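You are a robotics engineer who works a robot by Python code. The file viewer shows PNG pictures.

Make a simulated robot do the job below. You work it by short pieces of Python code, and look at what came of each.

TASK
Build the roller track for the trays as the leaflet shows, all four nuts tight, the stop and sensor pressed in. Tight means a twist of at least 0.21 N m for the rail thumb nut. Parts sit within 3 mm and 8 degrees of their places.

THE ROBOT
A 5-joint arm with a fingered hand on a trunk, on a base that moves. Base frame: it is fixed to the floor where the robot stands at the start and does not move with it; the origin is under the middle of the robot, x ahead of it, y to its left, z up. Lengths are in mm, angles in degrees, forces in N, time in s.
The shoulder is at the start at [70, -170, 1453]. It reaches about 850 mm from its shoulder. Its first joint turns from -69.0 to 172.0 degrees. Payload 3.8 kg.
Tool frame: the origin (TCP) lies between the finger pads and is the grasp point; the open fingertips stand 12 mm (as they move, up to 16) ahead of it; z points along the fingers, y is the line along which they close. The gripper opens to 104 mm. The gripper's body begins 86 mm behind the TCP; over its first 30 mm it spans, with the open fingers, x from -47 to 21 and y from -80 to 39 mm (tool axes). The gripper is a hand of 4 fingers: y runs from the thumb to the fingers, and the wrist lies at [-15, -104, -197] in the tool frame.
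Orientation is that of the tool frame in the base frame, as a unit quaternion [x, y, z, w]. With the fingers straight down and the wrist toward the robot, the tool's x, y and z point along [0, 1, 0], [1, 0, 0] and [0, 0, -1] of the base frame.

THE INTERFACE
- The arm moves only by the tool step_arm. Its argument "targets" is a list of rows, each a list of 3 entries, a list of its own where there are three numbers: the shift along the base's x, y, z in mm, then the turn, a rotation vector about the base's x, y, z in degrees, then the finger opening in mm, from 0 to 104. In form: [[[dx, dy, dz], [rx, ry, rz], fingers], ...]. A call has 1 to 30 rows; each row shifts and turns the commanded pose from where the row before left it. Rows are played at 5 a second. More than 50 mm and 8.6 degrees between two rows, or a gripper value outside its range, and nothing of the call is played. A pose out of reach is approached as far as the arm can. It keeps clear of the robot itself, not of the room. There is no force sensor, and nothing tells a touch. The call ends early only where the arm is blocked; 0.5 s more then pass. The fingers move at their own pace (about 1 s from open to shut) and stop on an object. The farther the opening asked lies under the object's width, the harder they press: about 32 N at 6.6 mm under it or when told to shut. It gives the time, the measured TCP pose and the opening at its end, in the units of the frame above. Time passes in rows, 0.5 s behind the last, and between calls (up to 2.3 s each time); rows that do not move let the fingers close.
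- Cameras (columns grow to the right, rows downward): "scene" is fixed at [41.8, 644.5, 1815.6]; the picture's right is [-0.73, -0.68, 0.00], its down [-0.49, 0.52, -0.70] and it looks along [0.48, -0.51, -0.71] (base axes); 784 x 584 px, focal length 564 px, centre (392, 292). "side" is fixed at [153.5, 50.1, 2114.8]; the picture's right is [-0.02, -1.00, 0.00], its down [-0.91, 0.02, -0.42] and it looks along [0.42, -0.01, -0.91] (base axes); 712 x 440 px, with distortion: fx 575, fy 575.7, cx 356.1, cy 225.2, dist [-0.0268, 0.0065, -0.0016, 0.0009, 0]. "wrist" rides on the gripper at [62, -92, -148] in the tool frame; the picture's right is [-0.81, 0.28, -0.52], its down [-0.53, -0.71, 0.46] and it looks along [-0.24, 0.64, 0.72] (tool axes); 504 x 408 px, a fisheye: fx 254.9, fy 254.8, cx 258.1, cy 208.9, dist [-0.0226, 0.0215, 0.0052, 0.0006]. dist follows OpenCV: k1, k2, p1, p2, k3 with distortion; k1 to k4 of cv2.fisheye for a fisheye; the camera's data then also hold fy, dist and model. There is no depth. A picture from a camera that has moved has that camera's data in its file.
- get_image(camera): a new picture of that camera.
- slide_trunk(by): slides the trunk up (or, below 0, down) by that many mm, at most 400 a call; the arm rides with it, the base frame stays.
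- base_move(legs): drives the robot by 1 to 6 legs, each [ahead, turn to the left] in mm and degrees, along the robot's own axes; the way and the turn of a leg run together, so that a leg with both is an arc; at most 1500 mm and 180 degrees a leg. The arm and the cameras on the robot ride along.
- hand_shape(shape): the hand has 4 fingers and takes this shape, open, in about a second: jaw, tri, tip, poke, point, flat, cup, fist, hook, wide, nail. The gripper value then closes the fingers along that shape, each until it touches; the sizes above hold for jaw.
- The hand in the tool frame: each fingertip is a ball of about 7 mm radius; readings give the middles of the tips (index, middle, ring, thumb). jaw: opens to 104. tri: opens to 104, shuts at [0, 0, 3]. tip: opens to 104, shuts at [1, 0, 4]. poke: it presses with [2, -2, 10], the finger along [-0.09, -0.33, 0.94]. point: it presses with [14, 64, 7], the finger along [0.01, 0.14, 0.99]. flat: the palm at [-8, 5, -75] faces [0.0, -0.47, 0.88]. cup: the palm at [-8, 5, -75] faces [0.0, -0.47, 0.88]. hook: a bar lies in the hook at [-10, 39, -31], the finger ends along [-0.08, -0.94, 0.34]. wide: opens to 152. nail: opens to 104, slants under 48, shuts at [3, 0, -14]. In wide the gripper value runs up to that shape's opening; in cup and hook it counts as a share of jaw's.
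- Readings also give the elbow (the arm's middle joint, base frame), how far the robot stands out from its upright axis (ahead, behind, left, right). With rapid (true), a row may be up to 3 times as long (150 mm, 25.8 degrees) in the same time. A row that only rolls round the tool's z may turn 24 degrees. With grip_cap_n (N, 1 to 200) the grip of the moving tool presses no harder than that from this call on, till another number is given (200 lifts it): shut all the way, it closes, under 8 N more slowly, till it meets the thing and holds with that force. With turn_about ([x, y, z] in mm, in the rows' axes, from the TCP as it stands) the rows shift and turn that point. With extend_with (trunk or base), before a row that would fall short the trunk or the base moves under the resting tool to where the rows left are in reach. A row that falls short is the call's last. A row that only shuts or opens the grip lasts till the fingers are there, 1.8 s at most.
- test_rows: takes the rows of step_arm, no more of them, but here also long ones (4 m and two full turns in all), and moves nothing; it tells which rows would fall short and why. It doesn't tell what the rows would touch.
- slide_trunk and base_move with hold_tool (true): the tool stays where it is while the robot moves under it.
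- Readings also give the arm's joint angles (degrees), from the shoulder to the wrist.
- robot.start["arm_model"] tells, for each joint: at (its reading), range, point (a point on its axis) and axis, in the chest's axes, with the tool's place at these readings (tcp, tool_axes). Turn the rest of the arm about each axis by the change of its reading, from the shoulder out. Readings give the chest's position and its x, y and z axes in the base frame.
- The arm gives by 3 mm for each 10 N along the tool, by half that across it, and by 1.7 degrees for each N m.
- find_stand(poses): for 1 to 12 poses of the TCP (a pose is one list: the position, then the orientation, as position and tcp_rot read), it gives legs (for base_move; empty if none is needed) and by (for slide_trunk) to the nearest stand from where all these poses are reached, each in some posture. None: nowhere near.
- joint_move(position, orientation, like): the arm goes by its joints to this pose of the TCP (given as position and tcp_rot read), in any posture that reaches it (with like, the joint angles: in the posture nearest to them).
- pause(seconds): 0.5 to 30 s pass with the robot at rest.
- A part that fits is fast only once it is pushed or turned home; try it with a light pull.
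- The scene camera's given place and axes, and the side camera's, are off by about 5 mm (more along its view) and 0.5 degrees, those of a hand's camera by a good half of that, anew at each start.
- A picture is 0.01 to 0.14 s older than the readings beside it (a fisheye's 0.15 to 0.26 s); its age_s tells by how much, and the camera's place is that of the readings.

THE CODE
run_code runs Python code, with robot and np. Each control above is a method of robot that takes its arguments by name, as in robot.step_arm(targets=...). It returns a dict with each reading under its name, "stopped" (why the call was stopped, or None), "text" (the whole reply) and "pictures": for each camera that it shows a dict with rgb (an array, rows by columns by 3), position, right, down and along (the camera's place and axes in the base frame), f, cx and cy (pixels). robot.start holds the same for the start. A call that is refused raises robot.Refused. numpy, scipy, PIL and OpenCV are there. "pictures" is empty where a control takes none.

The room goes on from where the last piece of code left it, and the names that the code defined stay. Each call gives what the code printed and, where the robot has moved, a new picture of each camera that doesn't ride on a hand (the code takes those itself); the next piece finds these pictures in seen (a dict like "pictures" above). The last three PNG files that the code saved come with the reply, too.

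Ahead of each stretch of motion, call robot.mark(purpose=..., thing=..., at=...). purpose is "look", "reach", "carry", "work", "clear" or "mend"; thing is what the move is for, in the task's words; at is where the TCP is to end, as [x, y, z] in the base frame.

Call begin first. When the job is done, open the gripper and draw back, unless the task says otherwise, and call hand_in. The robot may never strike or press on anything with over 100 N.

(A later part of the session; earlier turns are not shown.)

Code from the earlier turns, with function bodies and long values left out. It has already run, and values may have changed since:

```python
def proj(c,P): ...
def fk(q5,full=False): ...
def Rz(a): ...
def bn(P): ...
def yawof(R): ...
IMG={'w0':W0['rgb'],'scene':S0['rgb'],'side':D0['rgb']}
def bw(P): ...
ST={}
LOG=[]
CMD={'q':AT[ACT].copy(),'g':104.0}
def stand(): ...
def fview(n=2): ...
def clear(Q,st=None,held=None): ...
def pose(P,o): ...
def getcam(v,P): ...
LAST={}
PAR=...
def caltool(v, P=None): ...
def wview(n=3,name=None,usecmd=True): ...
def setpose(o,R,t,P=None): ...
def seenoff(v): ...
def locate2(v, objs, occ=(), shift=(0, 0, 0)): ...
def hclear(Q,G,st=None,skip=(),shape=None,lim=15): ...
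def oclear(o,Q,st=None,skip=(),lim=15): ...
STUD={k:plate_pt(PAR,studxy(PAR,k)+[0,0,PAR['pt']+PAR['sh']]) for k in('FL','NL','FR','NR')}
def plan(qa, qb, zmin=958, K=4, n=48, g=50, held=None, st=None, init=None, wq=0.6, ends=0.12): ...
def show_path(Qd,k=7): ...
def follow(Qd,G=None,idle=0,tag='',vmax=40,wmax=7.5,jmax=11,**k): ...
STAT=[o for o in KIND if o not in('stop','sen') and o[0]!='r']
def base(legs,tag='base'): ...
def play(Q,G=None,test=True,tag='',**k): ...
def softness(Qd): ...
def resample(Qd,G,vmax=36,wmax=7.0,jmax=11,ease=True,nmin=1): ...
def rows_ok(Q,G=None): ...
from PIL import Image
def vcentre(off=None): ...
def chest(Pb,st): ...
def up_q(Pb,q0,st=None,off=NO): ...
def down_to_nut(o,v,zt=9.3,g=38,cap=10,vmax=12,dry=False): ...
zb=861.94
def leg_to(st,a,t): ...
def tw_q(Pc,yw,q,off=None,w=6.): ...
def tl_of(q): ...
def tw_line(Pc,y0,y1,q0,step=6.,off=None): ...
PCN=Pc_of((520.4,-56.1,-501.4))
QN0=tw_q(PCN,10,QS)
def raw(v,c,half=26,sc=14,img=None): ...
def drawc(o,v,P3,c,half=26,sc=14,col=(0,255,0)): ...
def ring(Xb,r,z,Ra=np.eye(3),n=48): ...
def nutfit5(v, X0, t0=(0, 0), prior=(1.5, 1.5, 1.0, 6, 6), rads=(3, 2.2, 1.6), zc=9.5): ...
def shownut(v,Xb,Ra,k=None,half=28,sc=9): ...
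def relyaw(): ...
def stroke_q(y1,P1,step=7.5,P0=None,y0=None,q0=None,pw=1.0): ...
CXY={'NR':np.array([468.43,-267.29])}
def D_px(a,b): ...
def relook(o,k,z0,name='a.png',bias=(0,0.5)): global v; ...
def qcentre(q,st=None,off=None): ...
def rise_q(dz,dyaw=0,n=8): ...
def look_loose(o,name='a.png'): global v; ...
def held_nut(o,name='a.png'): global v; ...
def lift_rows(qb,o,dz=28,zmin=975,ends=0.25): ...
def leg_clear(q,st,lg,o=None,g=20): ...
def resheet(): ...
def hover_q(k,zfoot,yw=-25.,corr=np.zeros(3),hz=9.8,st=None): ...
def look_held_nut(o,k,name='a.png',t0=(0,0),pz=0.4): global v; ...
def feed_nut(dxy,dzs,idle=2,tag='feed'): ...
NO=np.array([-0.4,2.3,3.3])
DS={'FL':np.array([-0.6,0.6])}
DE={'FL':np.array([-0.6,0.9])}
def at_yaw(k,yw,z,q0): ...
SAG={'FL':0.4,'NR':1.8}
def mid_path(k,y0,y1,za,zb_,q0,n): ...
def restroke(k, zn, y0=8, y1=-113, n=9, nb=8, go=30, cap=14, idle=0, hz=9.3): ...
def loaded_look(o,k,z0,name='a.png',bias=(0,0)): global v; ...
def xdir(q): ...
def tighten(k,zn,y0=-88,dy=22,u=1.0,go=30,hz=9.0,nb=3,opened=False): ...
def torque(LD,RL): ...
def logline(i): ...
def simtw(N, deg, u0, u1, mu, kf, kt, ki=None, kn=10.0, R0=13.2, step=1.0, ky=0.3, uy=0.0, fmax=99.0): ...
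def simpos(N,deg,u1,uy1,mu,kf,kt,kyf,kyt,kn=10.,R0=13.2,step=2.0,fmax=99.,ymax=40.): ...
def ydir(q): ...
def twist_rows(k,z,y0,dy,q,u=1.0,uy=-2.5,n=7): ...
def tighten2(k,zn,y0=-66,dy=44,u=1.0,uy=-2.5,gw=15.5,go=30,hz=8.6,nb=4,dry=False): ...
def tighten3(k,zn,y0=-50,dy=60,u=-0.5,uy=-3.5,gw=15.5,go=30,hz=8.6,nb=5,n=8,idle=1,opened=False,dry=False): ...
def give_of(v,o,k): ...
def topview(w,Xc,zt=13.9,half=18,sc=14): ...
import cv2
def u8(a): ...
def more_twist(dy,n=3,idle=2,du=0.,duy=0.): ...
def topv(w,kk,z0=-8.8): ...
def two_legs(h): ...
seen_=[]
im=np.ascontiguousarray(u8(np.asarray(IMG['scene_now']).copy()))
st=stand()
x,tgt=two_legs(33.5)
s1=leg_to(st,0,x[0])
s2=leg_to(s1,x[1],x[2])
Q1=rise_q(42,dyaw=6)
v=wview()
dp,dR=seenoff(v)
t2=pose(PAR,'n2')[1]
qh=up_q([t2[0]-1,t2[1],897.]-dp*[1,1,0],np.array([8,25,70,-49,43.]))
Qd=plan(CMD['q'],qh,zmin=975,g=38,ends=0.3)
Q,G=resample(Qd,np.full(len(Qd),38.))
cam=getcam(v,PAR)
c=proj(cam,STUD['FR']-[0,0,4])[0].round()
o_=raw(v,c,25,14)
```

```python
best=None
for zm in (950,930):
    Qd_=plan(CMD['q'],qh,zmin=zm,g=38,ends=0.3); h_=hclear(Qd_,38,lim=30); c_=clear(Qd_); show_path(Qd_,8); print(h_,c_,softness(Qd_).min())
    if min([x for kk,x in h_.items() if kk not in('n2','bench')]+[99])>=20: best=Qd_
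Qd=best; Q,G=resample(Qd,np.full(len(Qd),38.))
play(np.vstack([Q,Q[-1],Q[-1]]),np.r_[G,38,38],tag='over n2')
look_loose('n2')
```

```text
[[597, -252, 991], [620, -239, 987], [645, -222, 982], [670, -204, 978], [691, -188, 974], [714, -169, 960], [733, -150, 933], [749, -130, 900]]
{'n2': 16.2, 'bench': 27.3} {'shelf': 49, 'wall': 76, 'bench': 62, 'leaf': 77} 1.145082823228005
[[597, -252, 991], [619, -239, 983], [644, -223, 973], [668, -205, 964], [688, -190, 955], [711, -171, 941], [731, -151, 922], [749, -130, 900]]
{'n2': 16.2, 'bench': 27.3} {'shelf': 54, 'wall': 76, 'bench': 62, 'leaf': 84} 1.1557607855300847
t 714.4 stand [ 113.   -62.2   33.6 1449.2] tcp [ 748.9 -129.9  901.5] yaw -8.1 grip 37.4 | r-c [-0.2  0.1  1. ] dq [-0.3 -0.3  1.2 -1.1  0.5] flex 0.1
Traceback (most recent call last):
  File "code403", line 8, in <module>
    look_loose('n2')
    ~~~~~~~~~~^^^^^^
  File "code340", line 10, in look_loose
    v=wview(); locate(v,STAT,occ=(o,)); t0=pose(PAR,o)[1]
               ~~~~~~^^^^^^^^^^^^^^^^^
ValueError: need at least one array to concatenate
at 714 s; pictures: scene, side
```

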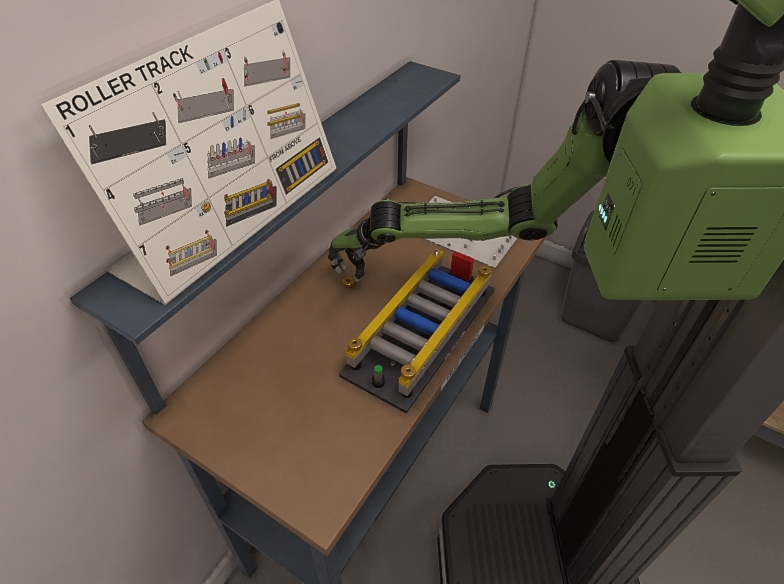

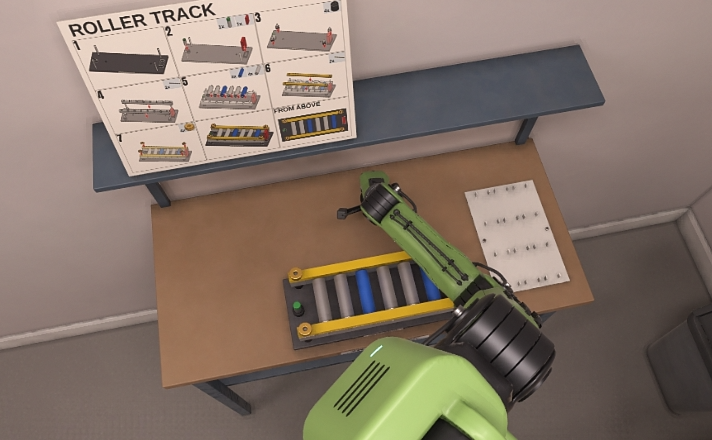

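```python
v=wview(); fview(); t0=pose(PAR,'n2')[1].copy(); print(seenoff(v)[0])
for pz in (0.05,3):
    Xb,Ra,tl=nutfit5(v,np.r_[t0[:2],zb],prior=(3,3,pz,0.3,0.3)); p,R=caltool(v); print(pz,(Xb-t0).round(2),'foot in tool',(R.T@(Xb-p)).round(2),LAST['nut']['n'])
Xb,Ra,tl=nutfit5(v,np.r_[t0[:2],zb],prior=(3,3,0.05,0.3,0.3))
a=shownut(v,Xb,Ra,None,30,12); b=cv2.resize(u8(np.asarray(IMG[v])),(890,720)); Image.fromarray(np.hstack([a,b])).save('a.png')
```

```text
[ 0. -0. -0.]
0.05 [-0.69 -1.2   0.  ] foot in tool [ 0.38  3.35 38.56] (50, 18, 10)
3 [-0.82 -1.09  0.27] foot in tool [ 0.47  3.21 38.29] (55, 18, 10)
at 714 s; pictures: a.png
```

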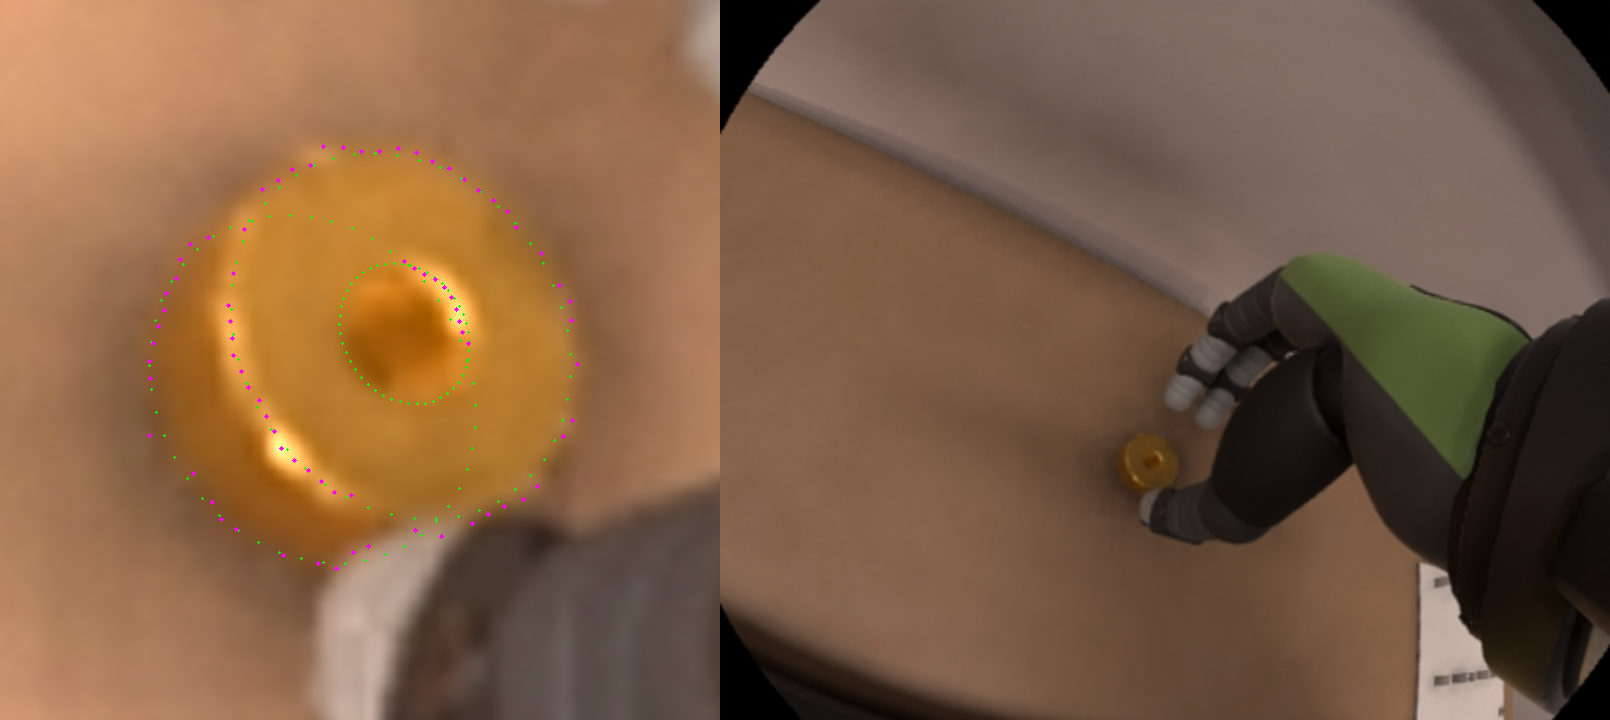

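```python
setpose('n2',np.eye(3),np.r_[Xb[:2],zb])
down_to_nut('n2',v,zt=9.5,cap=12)
held_nut('n2')
print(caltool(v)[1].T@(pose(PAR,'n2')[1]+[0,0,9.5]-caltool(v)[0]))
```

```text
{'bench': 1.7} {'shelf': 56, 'wall': 73, 'bench': 36, 'leaf': 88} [  6.2  24.3  72.9 -50.8  42.8]
t 716.4 stand [ 113.   -62.2   33.6 1449.2] tcp [ 751.4 -130.3  876.5] yaw -6.4 grip 34.0 | r-c [-0.2 -0.6  1.6] dq [-0.1 -0.3  1.  -1.3  0.7] flex -0.1
t 717.5 stand [ 113.   -62.2   33.6 1449.2] tcp [ 751.7 -130.5  876.5] yaw -6.4 grip 21.6 | r-c [ 0.  -0.8  1.6] dq [-0.1 -0.3  1.  -1.3  0.7] flex 0.0
tips [[8.7, 18.2, 4.0], [-8.8, 16.6, 3.5], [-24.8, -6.8, -57.5], [0.0, -18.7, 3.1]]
t 718.2 stand [ 113.   -62.2   33.6 1449.2] tcp [ 751.6 -130.5  876.3] yaw -6.4 grip 21.7 | r-c [-0.1 -0.8  1.4] dq [-0.1 -0.3  0.9 -1.3  0.7] flex 0.0
tips [[8.7, 18.2, 4.0], [-8.8, 16.6, 3.5], [-24.8, -6.2, -63.4], [0.0, -18.7, 3.1]]
no landmarks
held n2 origin in tool [ 0.97  1.55 13.02] axis z in tool [  1.4   -0.54 -57.28] x-axis angle 84.26
lean [-0.4  1.5] (45, 18, 9) give 1.3599965867950914
[0.97 1.55 3.52]
at 718 s; pictures: scene, side, a.png
```

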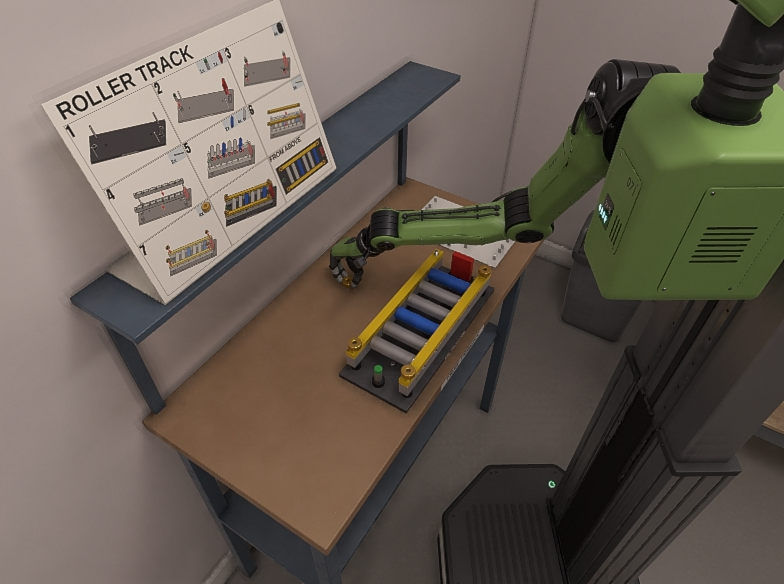

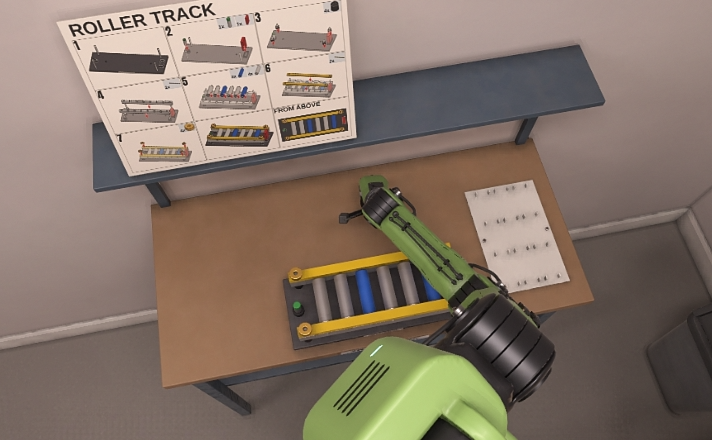

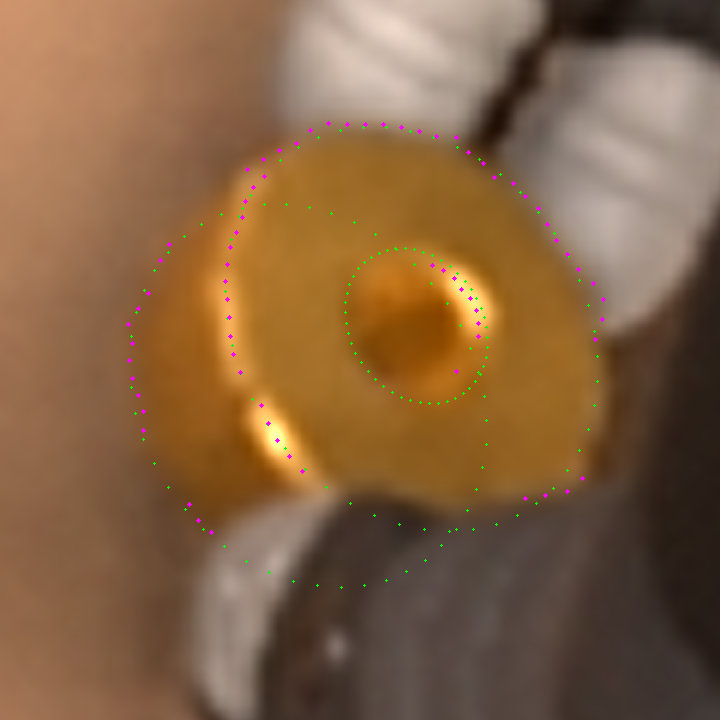

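```python
k='FR'; st=stand(); dpF=np.array([1.5,1.3,0])
Pc=chest(np.r_[STUD[k][:2]-dpF[:2],946.],st); Ql=tw_line(Pc,8,-113,QN0,step=15); print(Pc,[round(float(tl_of(q)),1) for q in Ql])
for zc in (949.5,945.5):
  Ql=tw_line(chest(np.r_[STUD[k][:2],zc],st),8,-113,QN0,step=15)
  for g in (21,30):
    print(zc,g,[ (round(yawof(fk(q)[1])),hclear(q[None],g,skip=('n2','stFR','y2','g2'),lim=15).get('stop')) for q in Ql])
qh=hover_q(k,951.0,corr=dpF)
Qd=lift_rows(qh,'n2',dz=25,zmin=970,ends=0.25)
print(hclear(Qd[len(Qd)//2:],20,skip=('n2',),lim=20),oclear('n2',Qd[len(Qd)//2:],lim=25))
```

```text
[ 285.4  -434.92 -503.23] [0.5, 1.7, 1.0, 0.0, 0.5, 0.4, 0.1, 0.5, 0.4, 0.5]
949.5 21 [(8, 12.3), (-5, 9.7), (-19, 7.7), (-32, 8.3), (-46, 11.7), (-59, None), (-73, None), (-86, None), (-100, None), (-113, None)]
949.5 30 [(8, 9.6), (-5, 6.8), (-19, 4.6), (-32, 5.6), (-46, 10.0), (-59, None), (-73, None), (-86, None), (-100, None), (-113, None)]
945.5 21 [(8, 9.3), (-5, 6.8), (-19, 4.8), (-32, 5.7), (-46, 10.0), (-59, None), (-73, None), (-86, None), (-100, None), (-113, None)]
945.5 30 [(8, 6.7), (-5, 4.0), (-19, 1.8), (-32, 3.2), (-46, 8.5), (-59, None), (-73, None), (-86, None), (-100, None), (-113, None)]
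[[752, -130, 875], [753, -130, 894], [744, -141, 934], [725, -157, 974], [702, -173, 997], [677, -191, 1001], [654, -211, 994], [633, -229, 986], [613, -245, 978], [589, -267, 964]]
{'stop': 14.4, 'stFR': 11.8, 'y2': 19.3, 'bench': 14.3} {'stFR': 8.8, 'y2': 17.0, 'bench': 12.2} {'shelf': 52, 'wall': 72, 'bench': 36, 'leaf': 84} soft 0.59
{'stop': 14.4, 'stFR': 11.8, 'y2': 19.3} {'stop': 23.1, 'stFR': 8.8, 'y2': 17.0}
at 718 s; pictures: none, as the robot has not moved
```

```python
robot.mark(purpose='carry',thing='rail thumb nut',at=bw(np.r_[STUD[k][:2],952.]).round(1).tolist())
follow(Qd,idle=2,tag='over FR')
Xb=look_held_nut('n2',k,pz=1.0)
print(xdir(CMD['q']),ydir(CMD['q']),ST['fingertips'])
```

```text
t 720.7 stand [ 113.   -62.2   33.6 1449.2] tcp [ 588.9 -268.   964.8] yaw 7.9 grip 19.8 | r-c [-0.1 -1.3  0.6] dq [-0.6  0.7  0.8 -0.5  1.7] flex 0.0
w231 n {'plate': 4, 'slot': 34, 'stop': 38, 'sp3': 11, 'g1': 16, 'rF1': 43, 'rN1': 4, 'rF2': 17, 'rN2': 32, 'rF3': 41, 'rN3': 39, 'y2': 60, 'y1': 7, 'n4': 20} 
   seen tcp [ 588.58 -267.44  965.38] seen-cmd [-0.43 -0.75  1.22] [ 0.47  0.72 -0.56] sd [0.17 0.24 0.16 0.06 0.06 0.03]
held n2 origin in tool [ 0.02  1.1  12.62] axis z in tool [  6.8    2.68 -56.83] x-axis angle 98.26
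   foot - stud [-3.61 -1.9   7.89] lean [4.1 7.8] centre in tool [1.15 1.55 3.2 ] (42, 16, 11) give 0.6 tilt 0.00
[-0.15  0.99 -0.  ] [ 0.99  0.15 -0.03] [[8.4, 16.7, 3.7], [-8.6, 16.1, 3.7], [-25.7, -4.4, -65.9], [-0.9, -18.2, 3.3]]
at 721 s; pictures: scene, side, a.png
```

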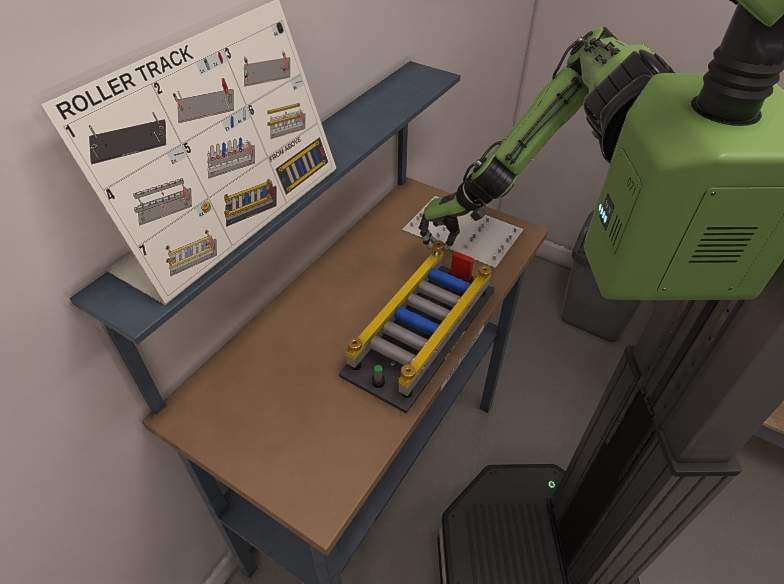

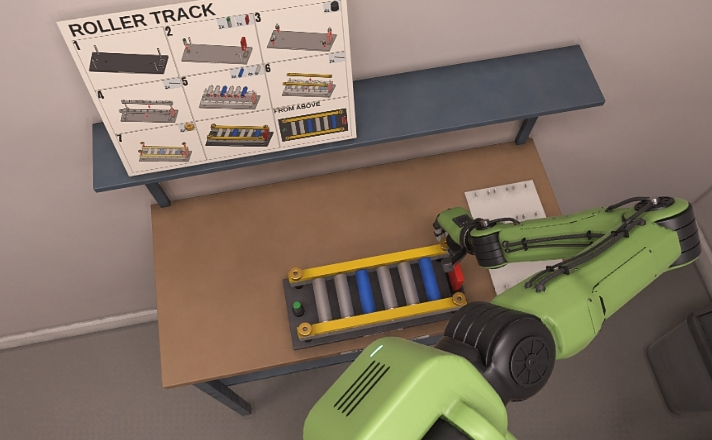

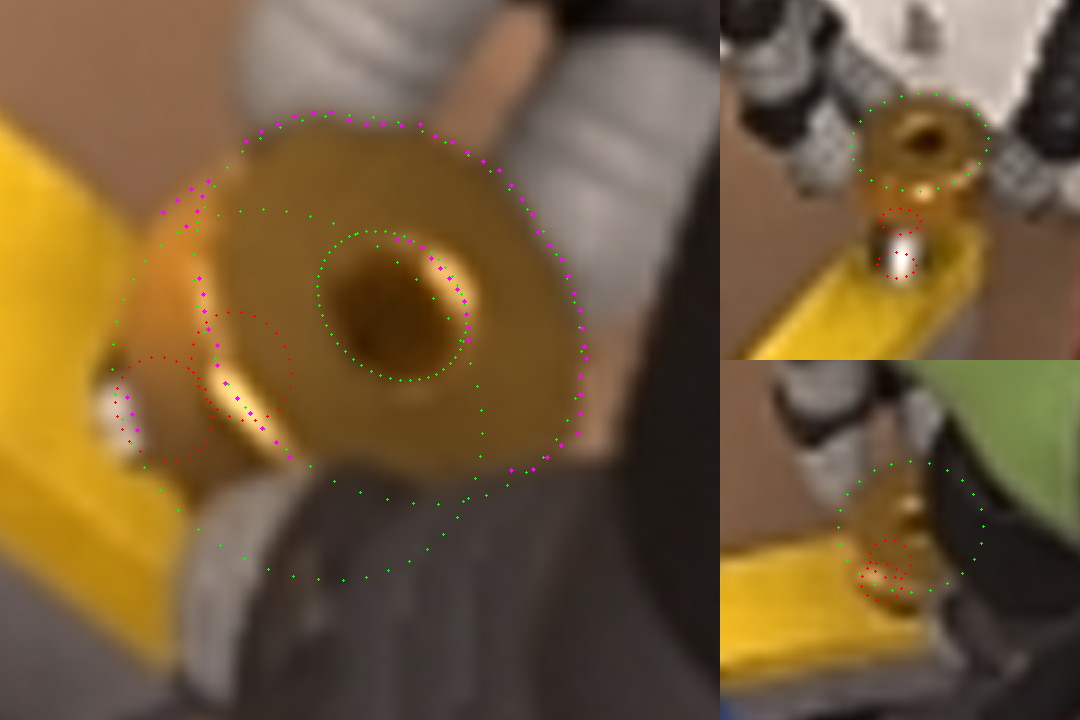

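```python
ims=[]
for w in ('w212','w230',v):
    p,R=caltool(w); c=proj(getcam(w,PAR),p+R@np.array([0,1.5,5.]))[0]; ims.append(raw(w,c.round(),26,10)); print(c)
Image.fromarray(np.hstack(ims)).save('a.png')
```

```text
[257.2  255.29]
[257.2  255.29]
[257.2  255.29]
at 721 s; pictures: a.png
```

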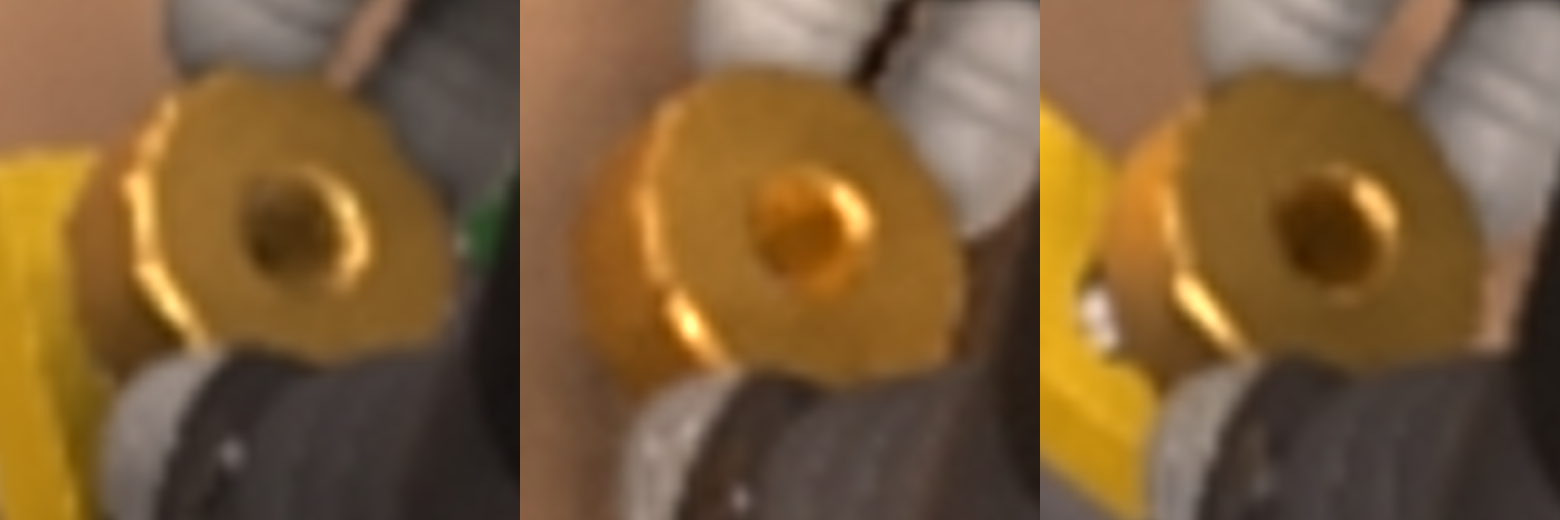

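```python
c0=vcentre(NO); yw=relyaw(); q=CMD['q']; Q=[]
for d in ([3.0,1.4,-2.5],[4.6,2.0,-5.5],[4.6,2.0,-7.8]): q=tw_q(chest(c0+d,stand()),yw,q); Q.append(q)
print([round(float(tl_of(q)),1) for q in Q])
play(np.array(Q+[Q[-1]]*2),tag='feed')
Xb=look_held_nut('n2',k,t0=(3,6),pz=0.4)
```

```text
[1.2, 0.6, 0.4]
t 722.3 stand [ 113.   -62.2   33.6 1449.2] tcp [ 592.2 -267.2  957.7] yaw 8.1 grip 19.6 | r-c [-1.4 -2.5  1.4] dq [-0.5  0.5  1.1 -0.9  1.3] flex 0.0
w232 n {'plate': 3, 'slot': 33, 'stop': 38, 'sp3': 13, 'g1': 17, 'rF1': 43, 'rN1': 4, 'rF2': 16, 'rN2': 30, 'rF3': 41, 'rN3': 38, 'y2': 59, 'y1': 5, 'n4': 10} 
   seen tcp [ 592.21 -265.45  958.42] seen-cmd [-1.33 -0.71  2.11] [ 0.31  0.73 -0.58] sd [0.18 0.22 0.16 0.06 0.06 0.03]
held n2 origin in tool [ 0.29  0.94 12.55] axis z in tool [  3.2    0.09 -57.21] x-axis angle 97.98
   foot - stud [0.11 0.51 1.02] lean [0.8 3. ] centre in tool [0.82 0.96 3.07] (38, 15, 16) give 1.4 tilt 0.00
at 722 s; pictures: scene, side, a.png
```

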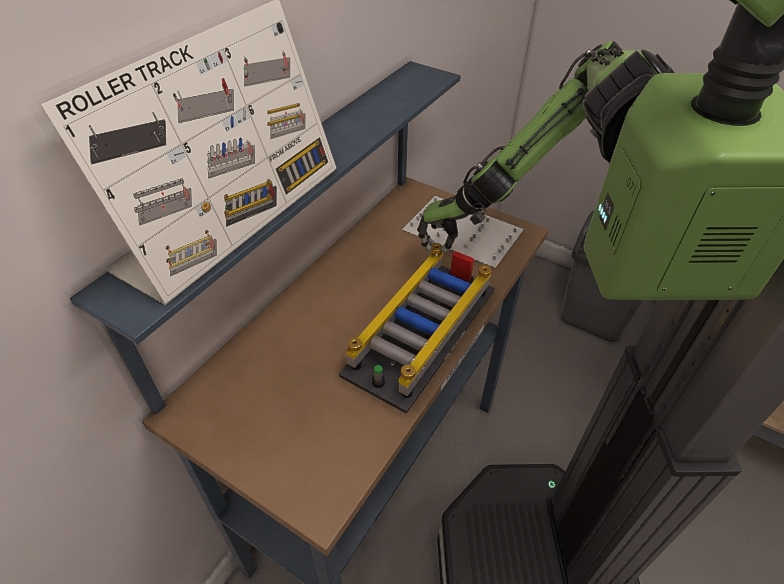

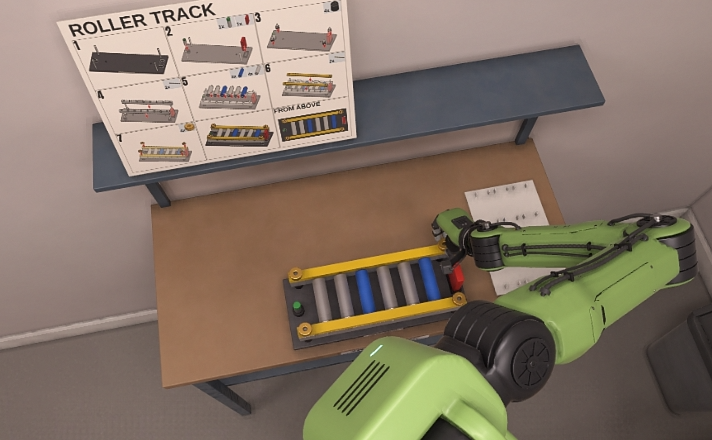

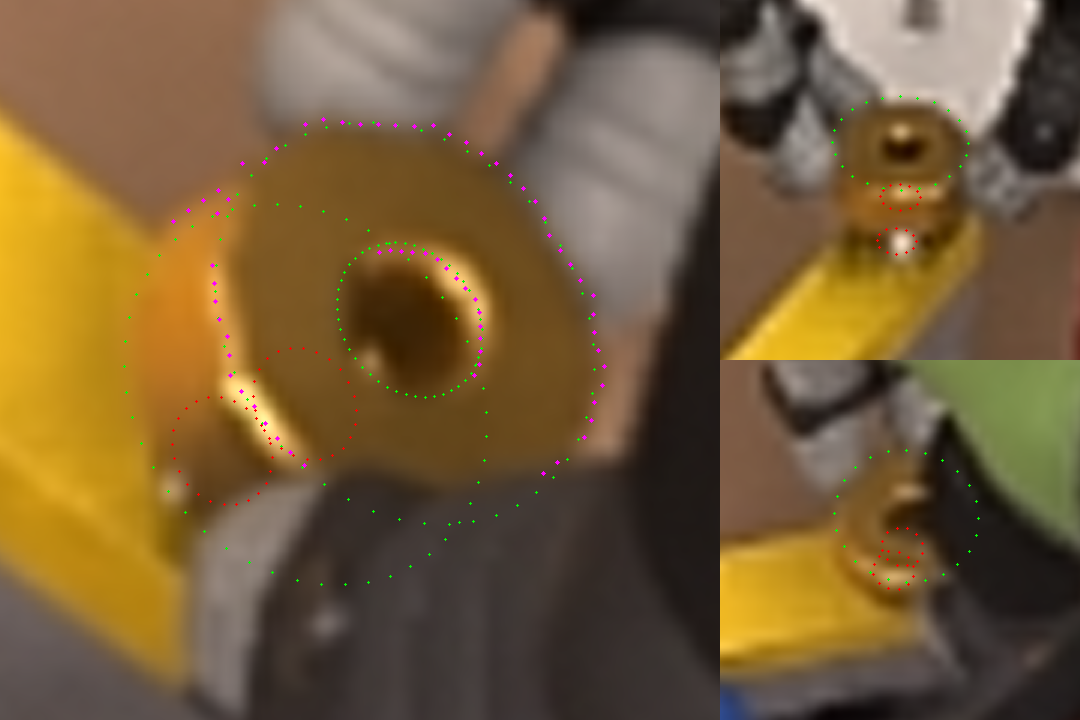

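```python
feed_nut([0.3,-0.7],[-1.5,-3.2,-5.0,-6.6])
Xb=look_held_nut('n2',k,t0=(1,2),pz=0.4)
```

```text
t 723.6 stand [ 112.7  -62.2   33.6 1449.2] tcp [ 594.  -265.7  952.5] yaw 8.0 grip 20.6 | r-c [ 0.2 -0.3  2.8] dq [-0.4  0.7  1.1 -0.8  1.5] flex 0.8
w233 n {'slot': 33, 'stop': 38, 'sp3': 13, 'g1': 15, 'rF1': 43, 'rN1': 3, 'rF2': 15, 'rN2': 29, 'rF3': 39, 'rN3': 39, 'y2': 57, 'y1': 4, 'n4': 9} 
   seen tcp [ 592.14 -264.91  952.95] seen-cmd [-1.67  0.54  3.26] [ 0.48  0.65 -0.52] sd [0.17 0.22 0.15 0.06 0.06 0.03]
held n2 origin in tool [-0.52  0.91 12.35] axis z in tool [  3.58  -0.23 -57.19] x-axis angle 98.00
   foot - stud [ 0.24  0.32 -4.25] lean [-0.2  3. ] centre in tool [0.07 0.87 2.87] (35, 16, 14) give 2.8 tilt 0.79
at 724 s; pictures: scene, side, a.png
```

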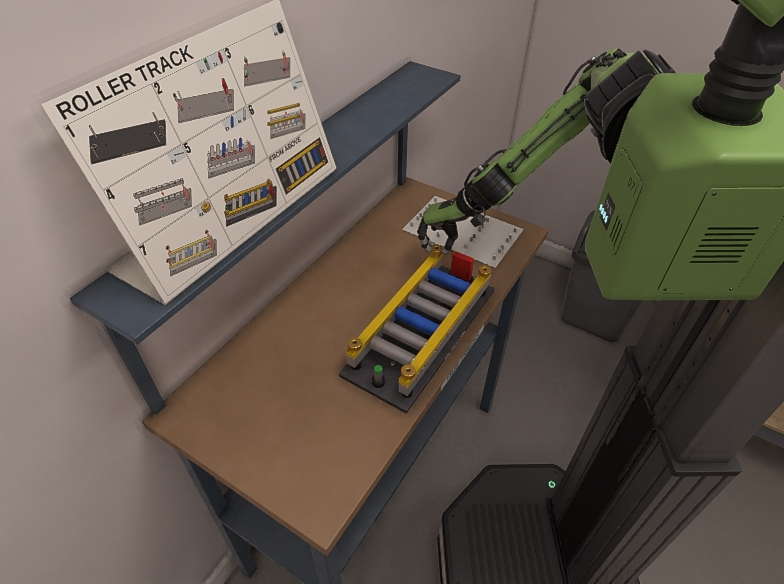

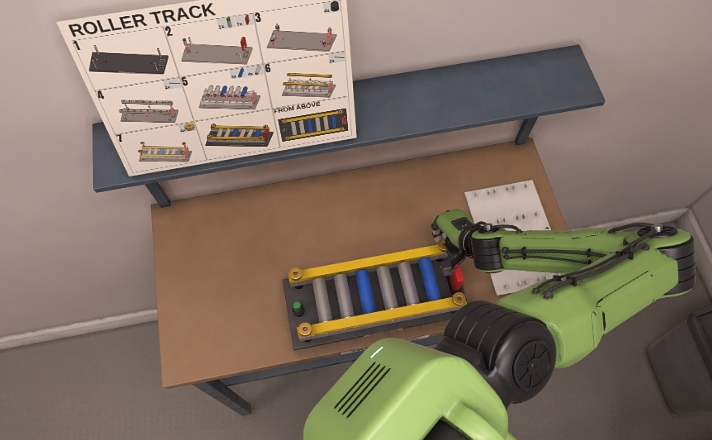

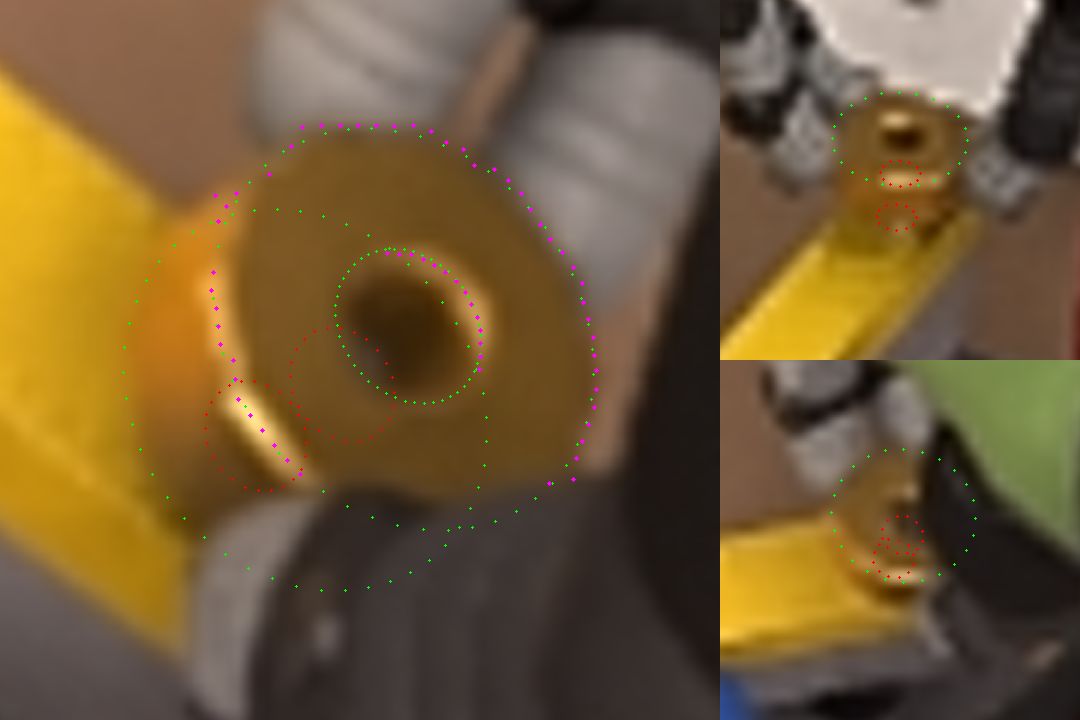

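```python
c0=vcentre(NO); print(c0-STUD[k])
Rr=Rz(33.6-57.2)[:2,:2]; CXY[k]=c0[:2]+[-0.2,-0.1]; DS[k]=Rr@DS['FL']; DE[k]=Rr@DE['FL']; SAG[k]=0.4
Q=stroke_q(-113,np.r_[CXY[k]+DE[k],c0[2]-1.0],step=8)
print([round(float(tl_of(q)),1) for q in Q],hclear(Q,20,skip=('n2','st'+k),lim=10),Q[-1].round(1))
robot.mark(purpose='work',thing='rail thumb nut',at=bw(np.r_[STUD[k][:2],951.]).round(1).tolist())
play(np.vstack([Q,Q[-1],Q[-1]]),tag='first stroke')
logline(len(LOG)-1)
Xb=look_held_nut('n2',k)
```

```text
[3.4  0.   1.56]
[0.6, 0.9, 0.9, 0.7, 0.4, 0.0, 0.4, 0.6, 0.6, 0.3, 0.2] {'stop': 8.8, 'y2': 4.0} [ -12.8   33.9  105.9 -109.   116. ]
t 726.3 stand [ 112.7  -62.2   33.6 1449.2] tcp [ 592.2 -263.9  951.7] yaw -79.8 grip 20.3 | r-c [-3.5 -1.7  3. ] dq [-0.2 -0.3  1.4 -1.2  0.5] flex 1.8
391 first stroke t726 yaw-113.0 dyaw-0.38 dp [-3.8  1.  -3. ] w 20.3 [8.0, 17.8] [-9.1, 16.8] [-0.2, -17.9] dq5 0.5
w234 n {'slot': 13, 'stop': 15, 'sp3': 5, 'sp4': 8, 'g1': 14, 'g2': 9, 'rF1': 30, 'rN3': 19, 'y2': 29, 'y1': 17, 'n4': 40} 
   seen tcp [ 593.72 -263.01  950.73] seen-cmd [-2.01 -0.82  2.04] [ 0.28 -0.17 -0.08] sd [0.34 0.3  0.25 0.09 0.08 0.07]
held n2 origin in tool [-1.56  3.49 12.06] axis z in tool [  1.19  -2.74 -57.22] x-axis angle 10.49
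   foot - stud [ 0.12 -1.2  -6.18] lean [0.4 2.8] centre in tool [-1.36  3.03  2.57] (34, 6, 7) give 3.0 tilt 1.78
at 726 s; pictures: scene, side, a.png
```

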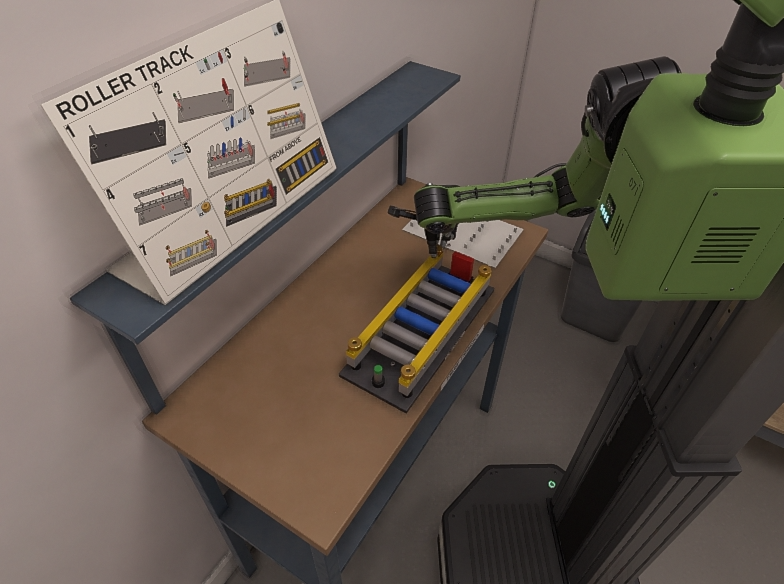

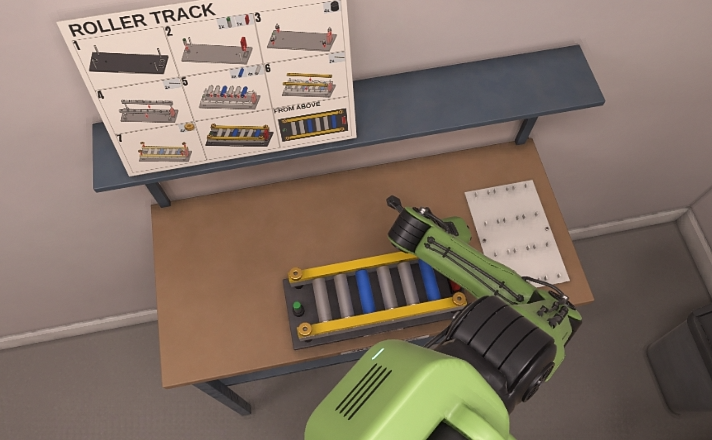

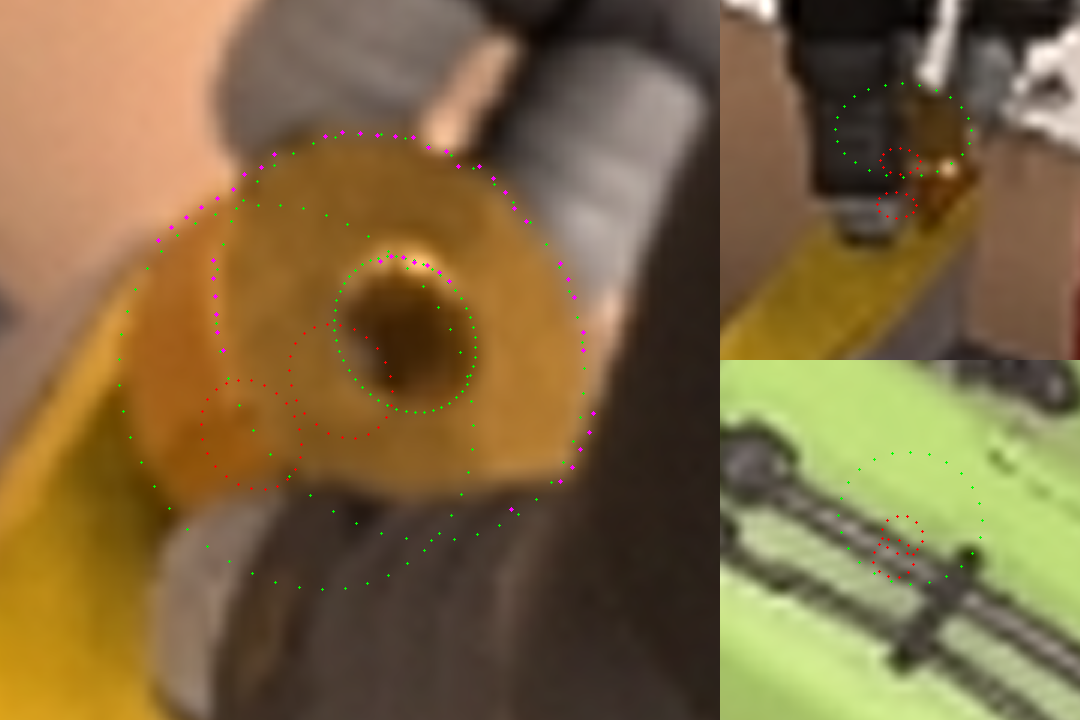

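```python
zc=vcentre(NO)[2]; CXY[k]=STUD[k][:2]+[2.4,0.]; DE[k]=np.array([-2.9,-0.6])
qo=at_yaw(k,-113.3,zc+2.2,CMD['q']); play(np.array([qo,qo,qo]),np.full(3,29.),tag='open',grip_cap_n=14); logline(len(LOG)-1)
Xb=relook('n2',k,-5.1,bias=(0,0.)); print(seenoff(v)[0])
```

```text
t 728.1 stand [ 112.9  -62.1   33.6 1449.2] tcp [ 591.7 -264.3  951.3] yaw -79.9 grip 29.2 | r-c [-0.5 -0.6  0.6] dq [-0.4 -0.3  1.2 -0.2  0.7] flex 0.1
392 open         t728 yaw-113.3 dyaw-0.19 dp [-0.8  0.5 -0.6] w 29.2 [9.3, 21.0] [-7.9, 21.0] [-0.4, -22.5] dq5 0.7
w235 n {'slot': 8, 'stop': 15, 'sp3': 6, 'sp4': 7, 'g1': 15, 'g2': 8, 'rF1': 29, 'rN3': 18, 'y2': 28, 'y1': 17, 'n4': 41} 
   seen tcp [ 593.47 -262.78  949.77] seen-cmd [ 1.24  0.96 -0.91] [-0.02 -0.03  0.06] sd [0.39 0.34 0.26 0.1  0.09 0.07]
   nut [ 0.35 -0.77 -6.85] facet (27.2, 0.22, 40) centre in tool [-1.    3.35  2.31] tips [[9.3, 21.0, 4.1], [-7.9, 21.0, 3.8], [-0.4, -22.5, 2.8]]
[ 1.24  0.96 -0.91]
at 728 s; pictures: scene, side, a.png
```

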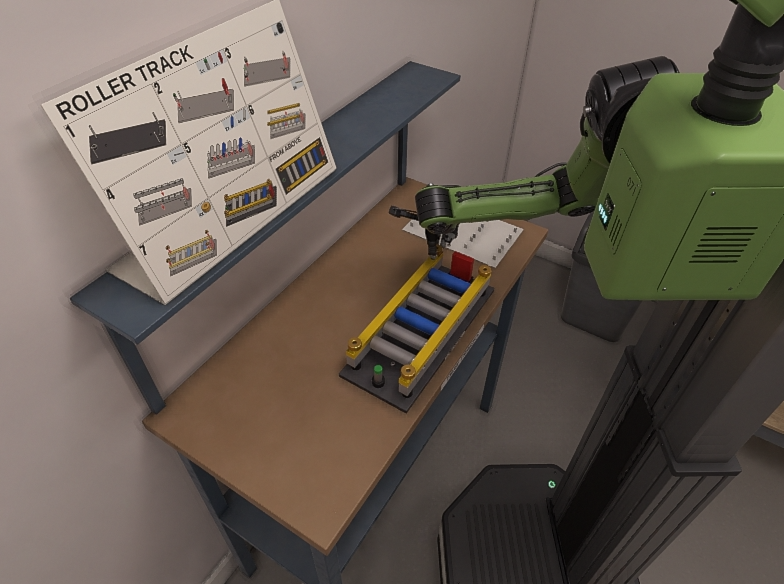

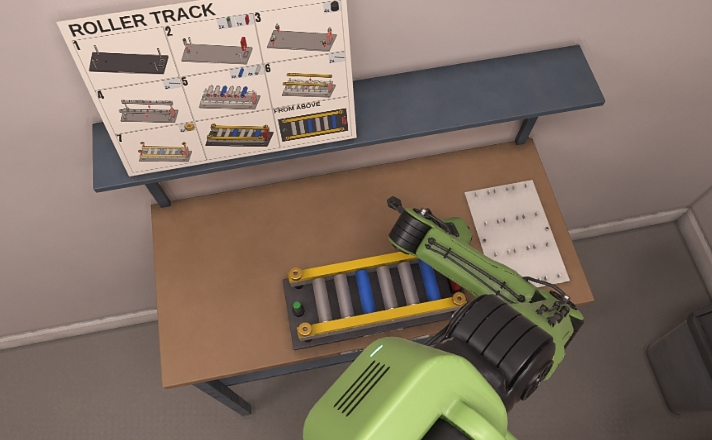

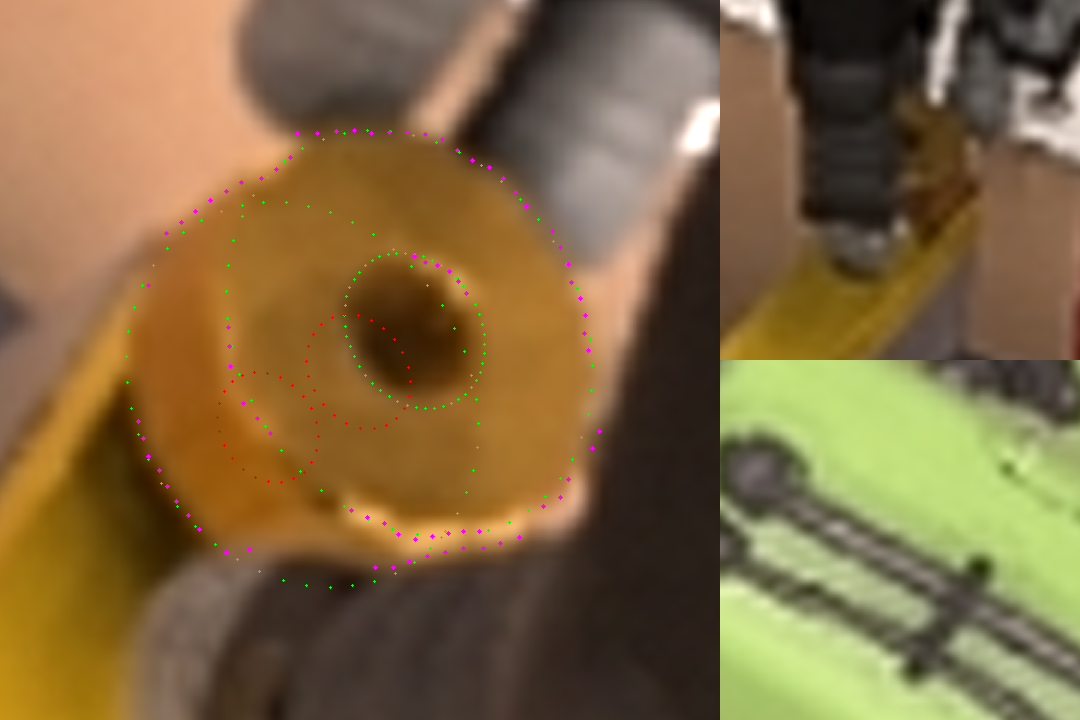

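```python
DE[k]=np.array([-3.2,-1.4]); HZ=9.0
def back_FR(zn,q0,y1=-113,y0=8,nb=8,ze=0.6):
    z=STUD[k][2]+zn+HZ; qo=at_yaw(k,y1-0.3,z+ze+0.6,q0); Qr=mid_path(k,y1,y0,z+ze+0.6,z,qo,nb); st=stand(); out=[qo]
    for q in Qr:
        yw=yawof(fk(q)[1]); w=np.interp(-yw,[-8,0,10,35,60,100],[0,0.5,1,1,0.6,0]); out.append(tw_q(chest(qcentre(q)+w*(np.array([0,0,2.0])+0.5*ydir(q)),st),yw,q))
    return np.array(out)
def cyc_FR(zn,y0=8,y1=-113,n=9,go=29,cap=14,idle=0,back=True,ze=0.6,dry=False):
    z=STUD[k][2]+zn+HZ; qa0=at_yaw(k,y0+0.3,z-0.3,CMD['q']); qa=at_yaw(k,y0,z-0.3,qa0); Qt=mid_path(k,y0,y1,z-0.3,z+ze-0.42,qa,n); Q=[qa0,qa,Qt]; G=[0]*(2+n)
    if back: Qr=back_FR(zn-0.42,Qt[-1],y1,y0); Q+=[Qr]+[Qr[-1]]*idle; G+=[go]*(len(Qr)+idle)
    else: Q+=[Qt[-1]]*idle; G+=[0]*idle
    Q=np.vstack(Q); G=np.array(G,float)
    if dry: print([round(float(tl_of(q)),1) for q in Q],rows_ok(Q,G),hclear(Q,np.where(G>0,G,20),skip=('n1','n2','n3','n4','st'+k),lim=8)); return
    play(Q,G,tag='stroke',rapid=True,grip_cap_n=cap)
zn=-5.1; Qr=back_FR(zn,CMD['q'])[1:]; print(hclear(Qr,29,skip=('n2','st'+k),lim=10),[round(float(tl_of(q)),1) for q in Qr])
Q=np.vstack([Qr,Qr[-1],Qr[-1]]); play(Q,np.full(len(Q),29.),tag='back',rapid=True,grip_cap_n=14); logline(len(LOG)-1)
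Xb=relook('n2',k,-5.1,bias=(0.3,0.)); print(seenoff(v)[0])
```

```text
{'stop': 8.0, 'y2': 8.0} [0.1, 0.1, 0.5, 1.1, 0.6, 1.0, 1.9, 0.6]
t 730.2 stand [ 112.9  -62.1   33.6 1449.2] tcp [ 592.1 -266.8  951.5] yaw 41.5 grip 29.3 | r-c [-0.3 -1.2 -1. ] dq [-0.4  0.6  1.  -0.6  0.9] flex 0.2
393 back         t730 yaw   8.0 dyaw-0.04 dp [-0.7 -1.   1. ] w 29.3 [9.3, 21.0] [-7.9, 21.0] [-0.4, -22.5] dq5 0.9
w236 n {'plate': 14, 'slot': 16, 'sen': 22, 'stop': 16, 'sp3': 8, 'g1': 16, 'rF1': 41, 'rN1': 17, 'rF2': 20, 'rN2': 27, 'rF3': 41, 'rN3': 37, 'y2': 61, 'y1': 29, 'n3': 36, 'n4': 33, 'n1': 23} 
   seen tcp [ 591.34 -265.35  952.94] seen-cmd [-1.06  0.28  0.47] [-0.06  0.74 -0.45] sd [0.22 0.15 0.12 0.04 0.06 0.02]
   nut [ 0.01  1.39 -4.38] facet (28.1, 0.18, 46) centre in tool [-0.04  1.94  2.94] tips [[9.3, 21.0, 4.1], [-7.9, 21.0, 3.8], [-0.4, -22.5, 2.8]]
[-1.06  0.28  0.47]
at 730 s; pictures: scene, side, a.png
```

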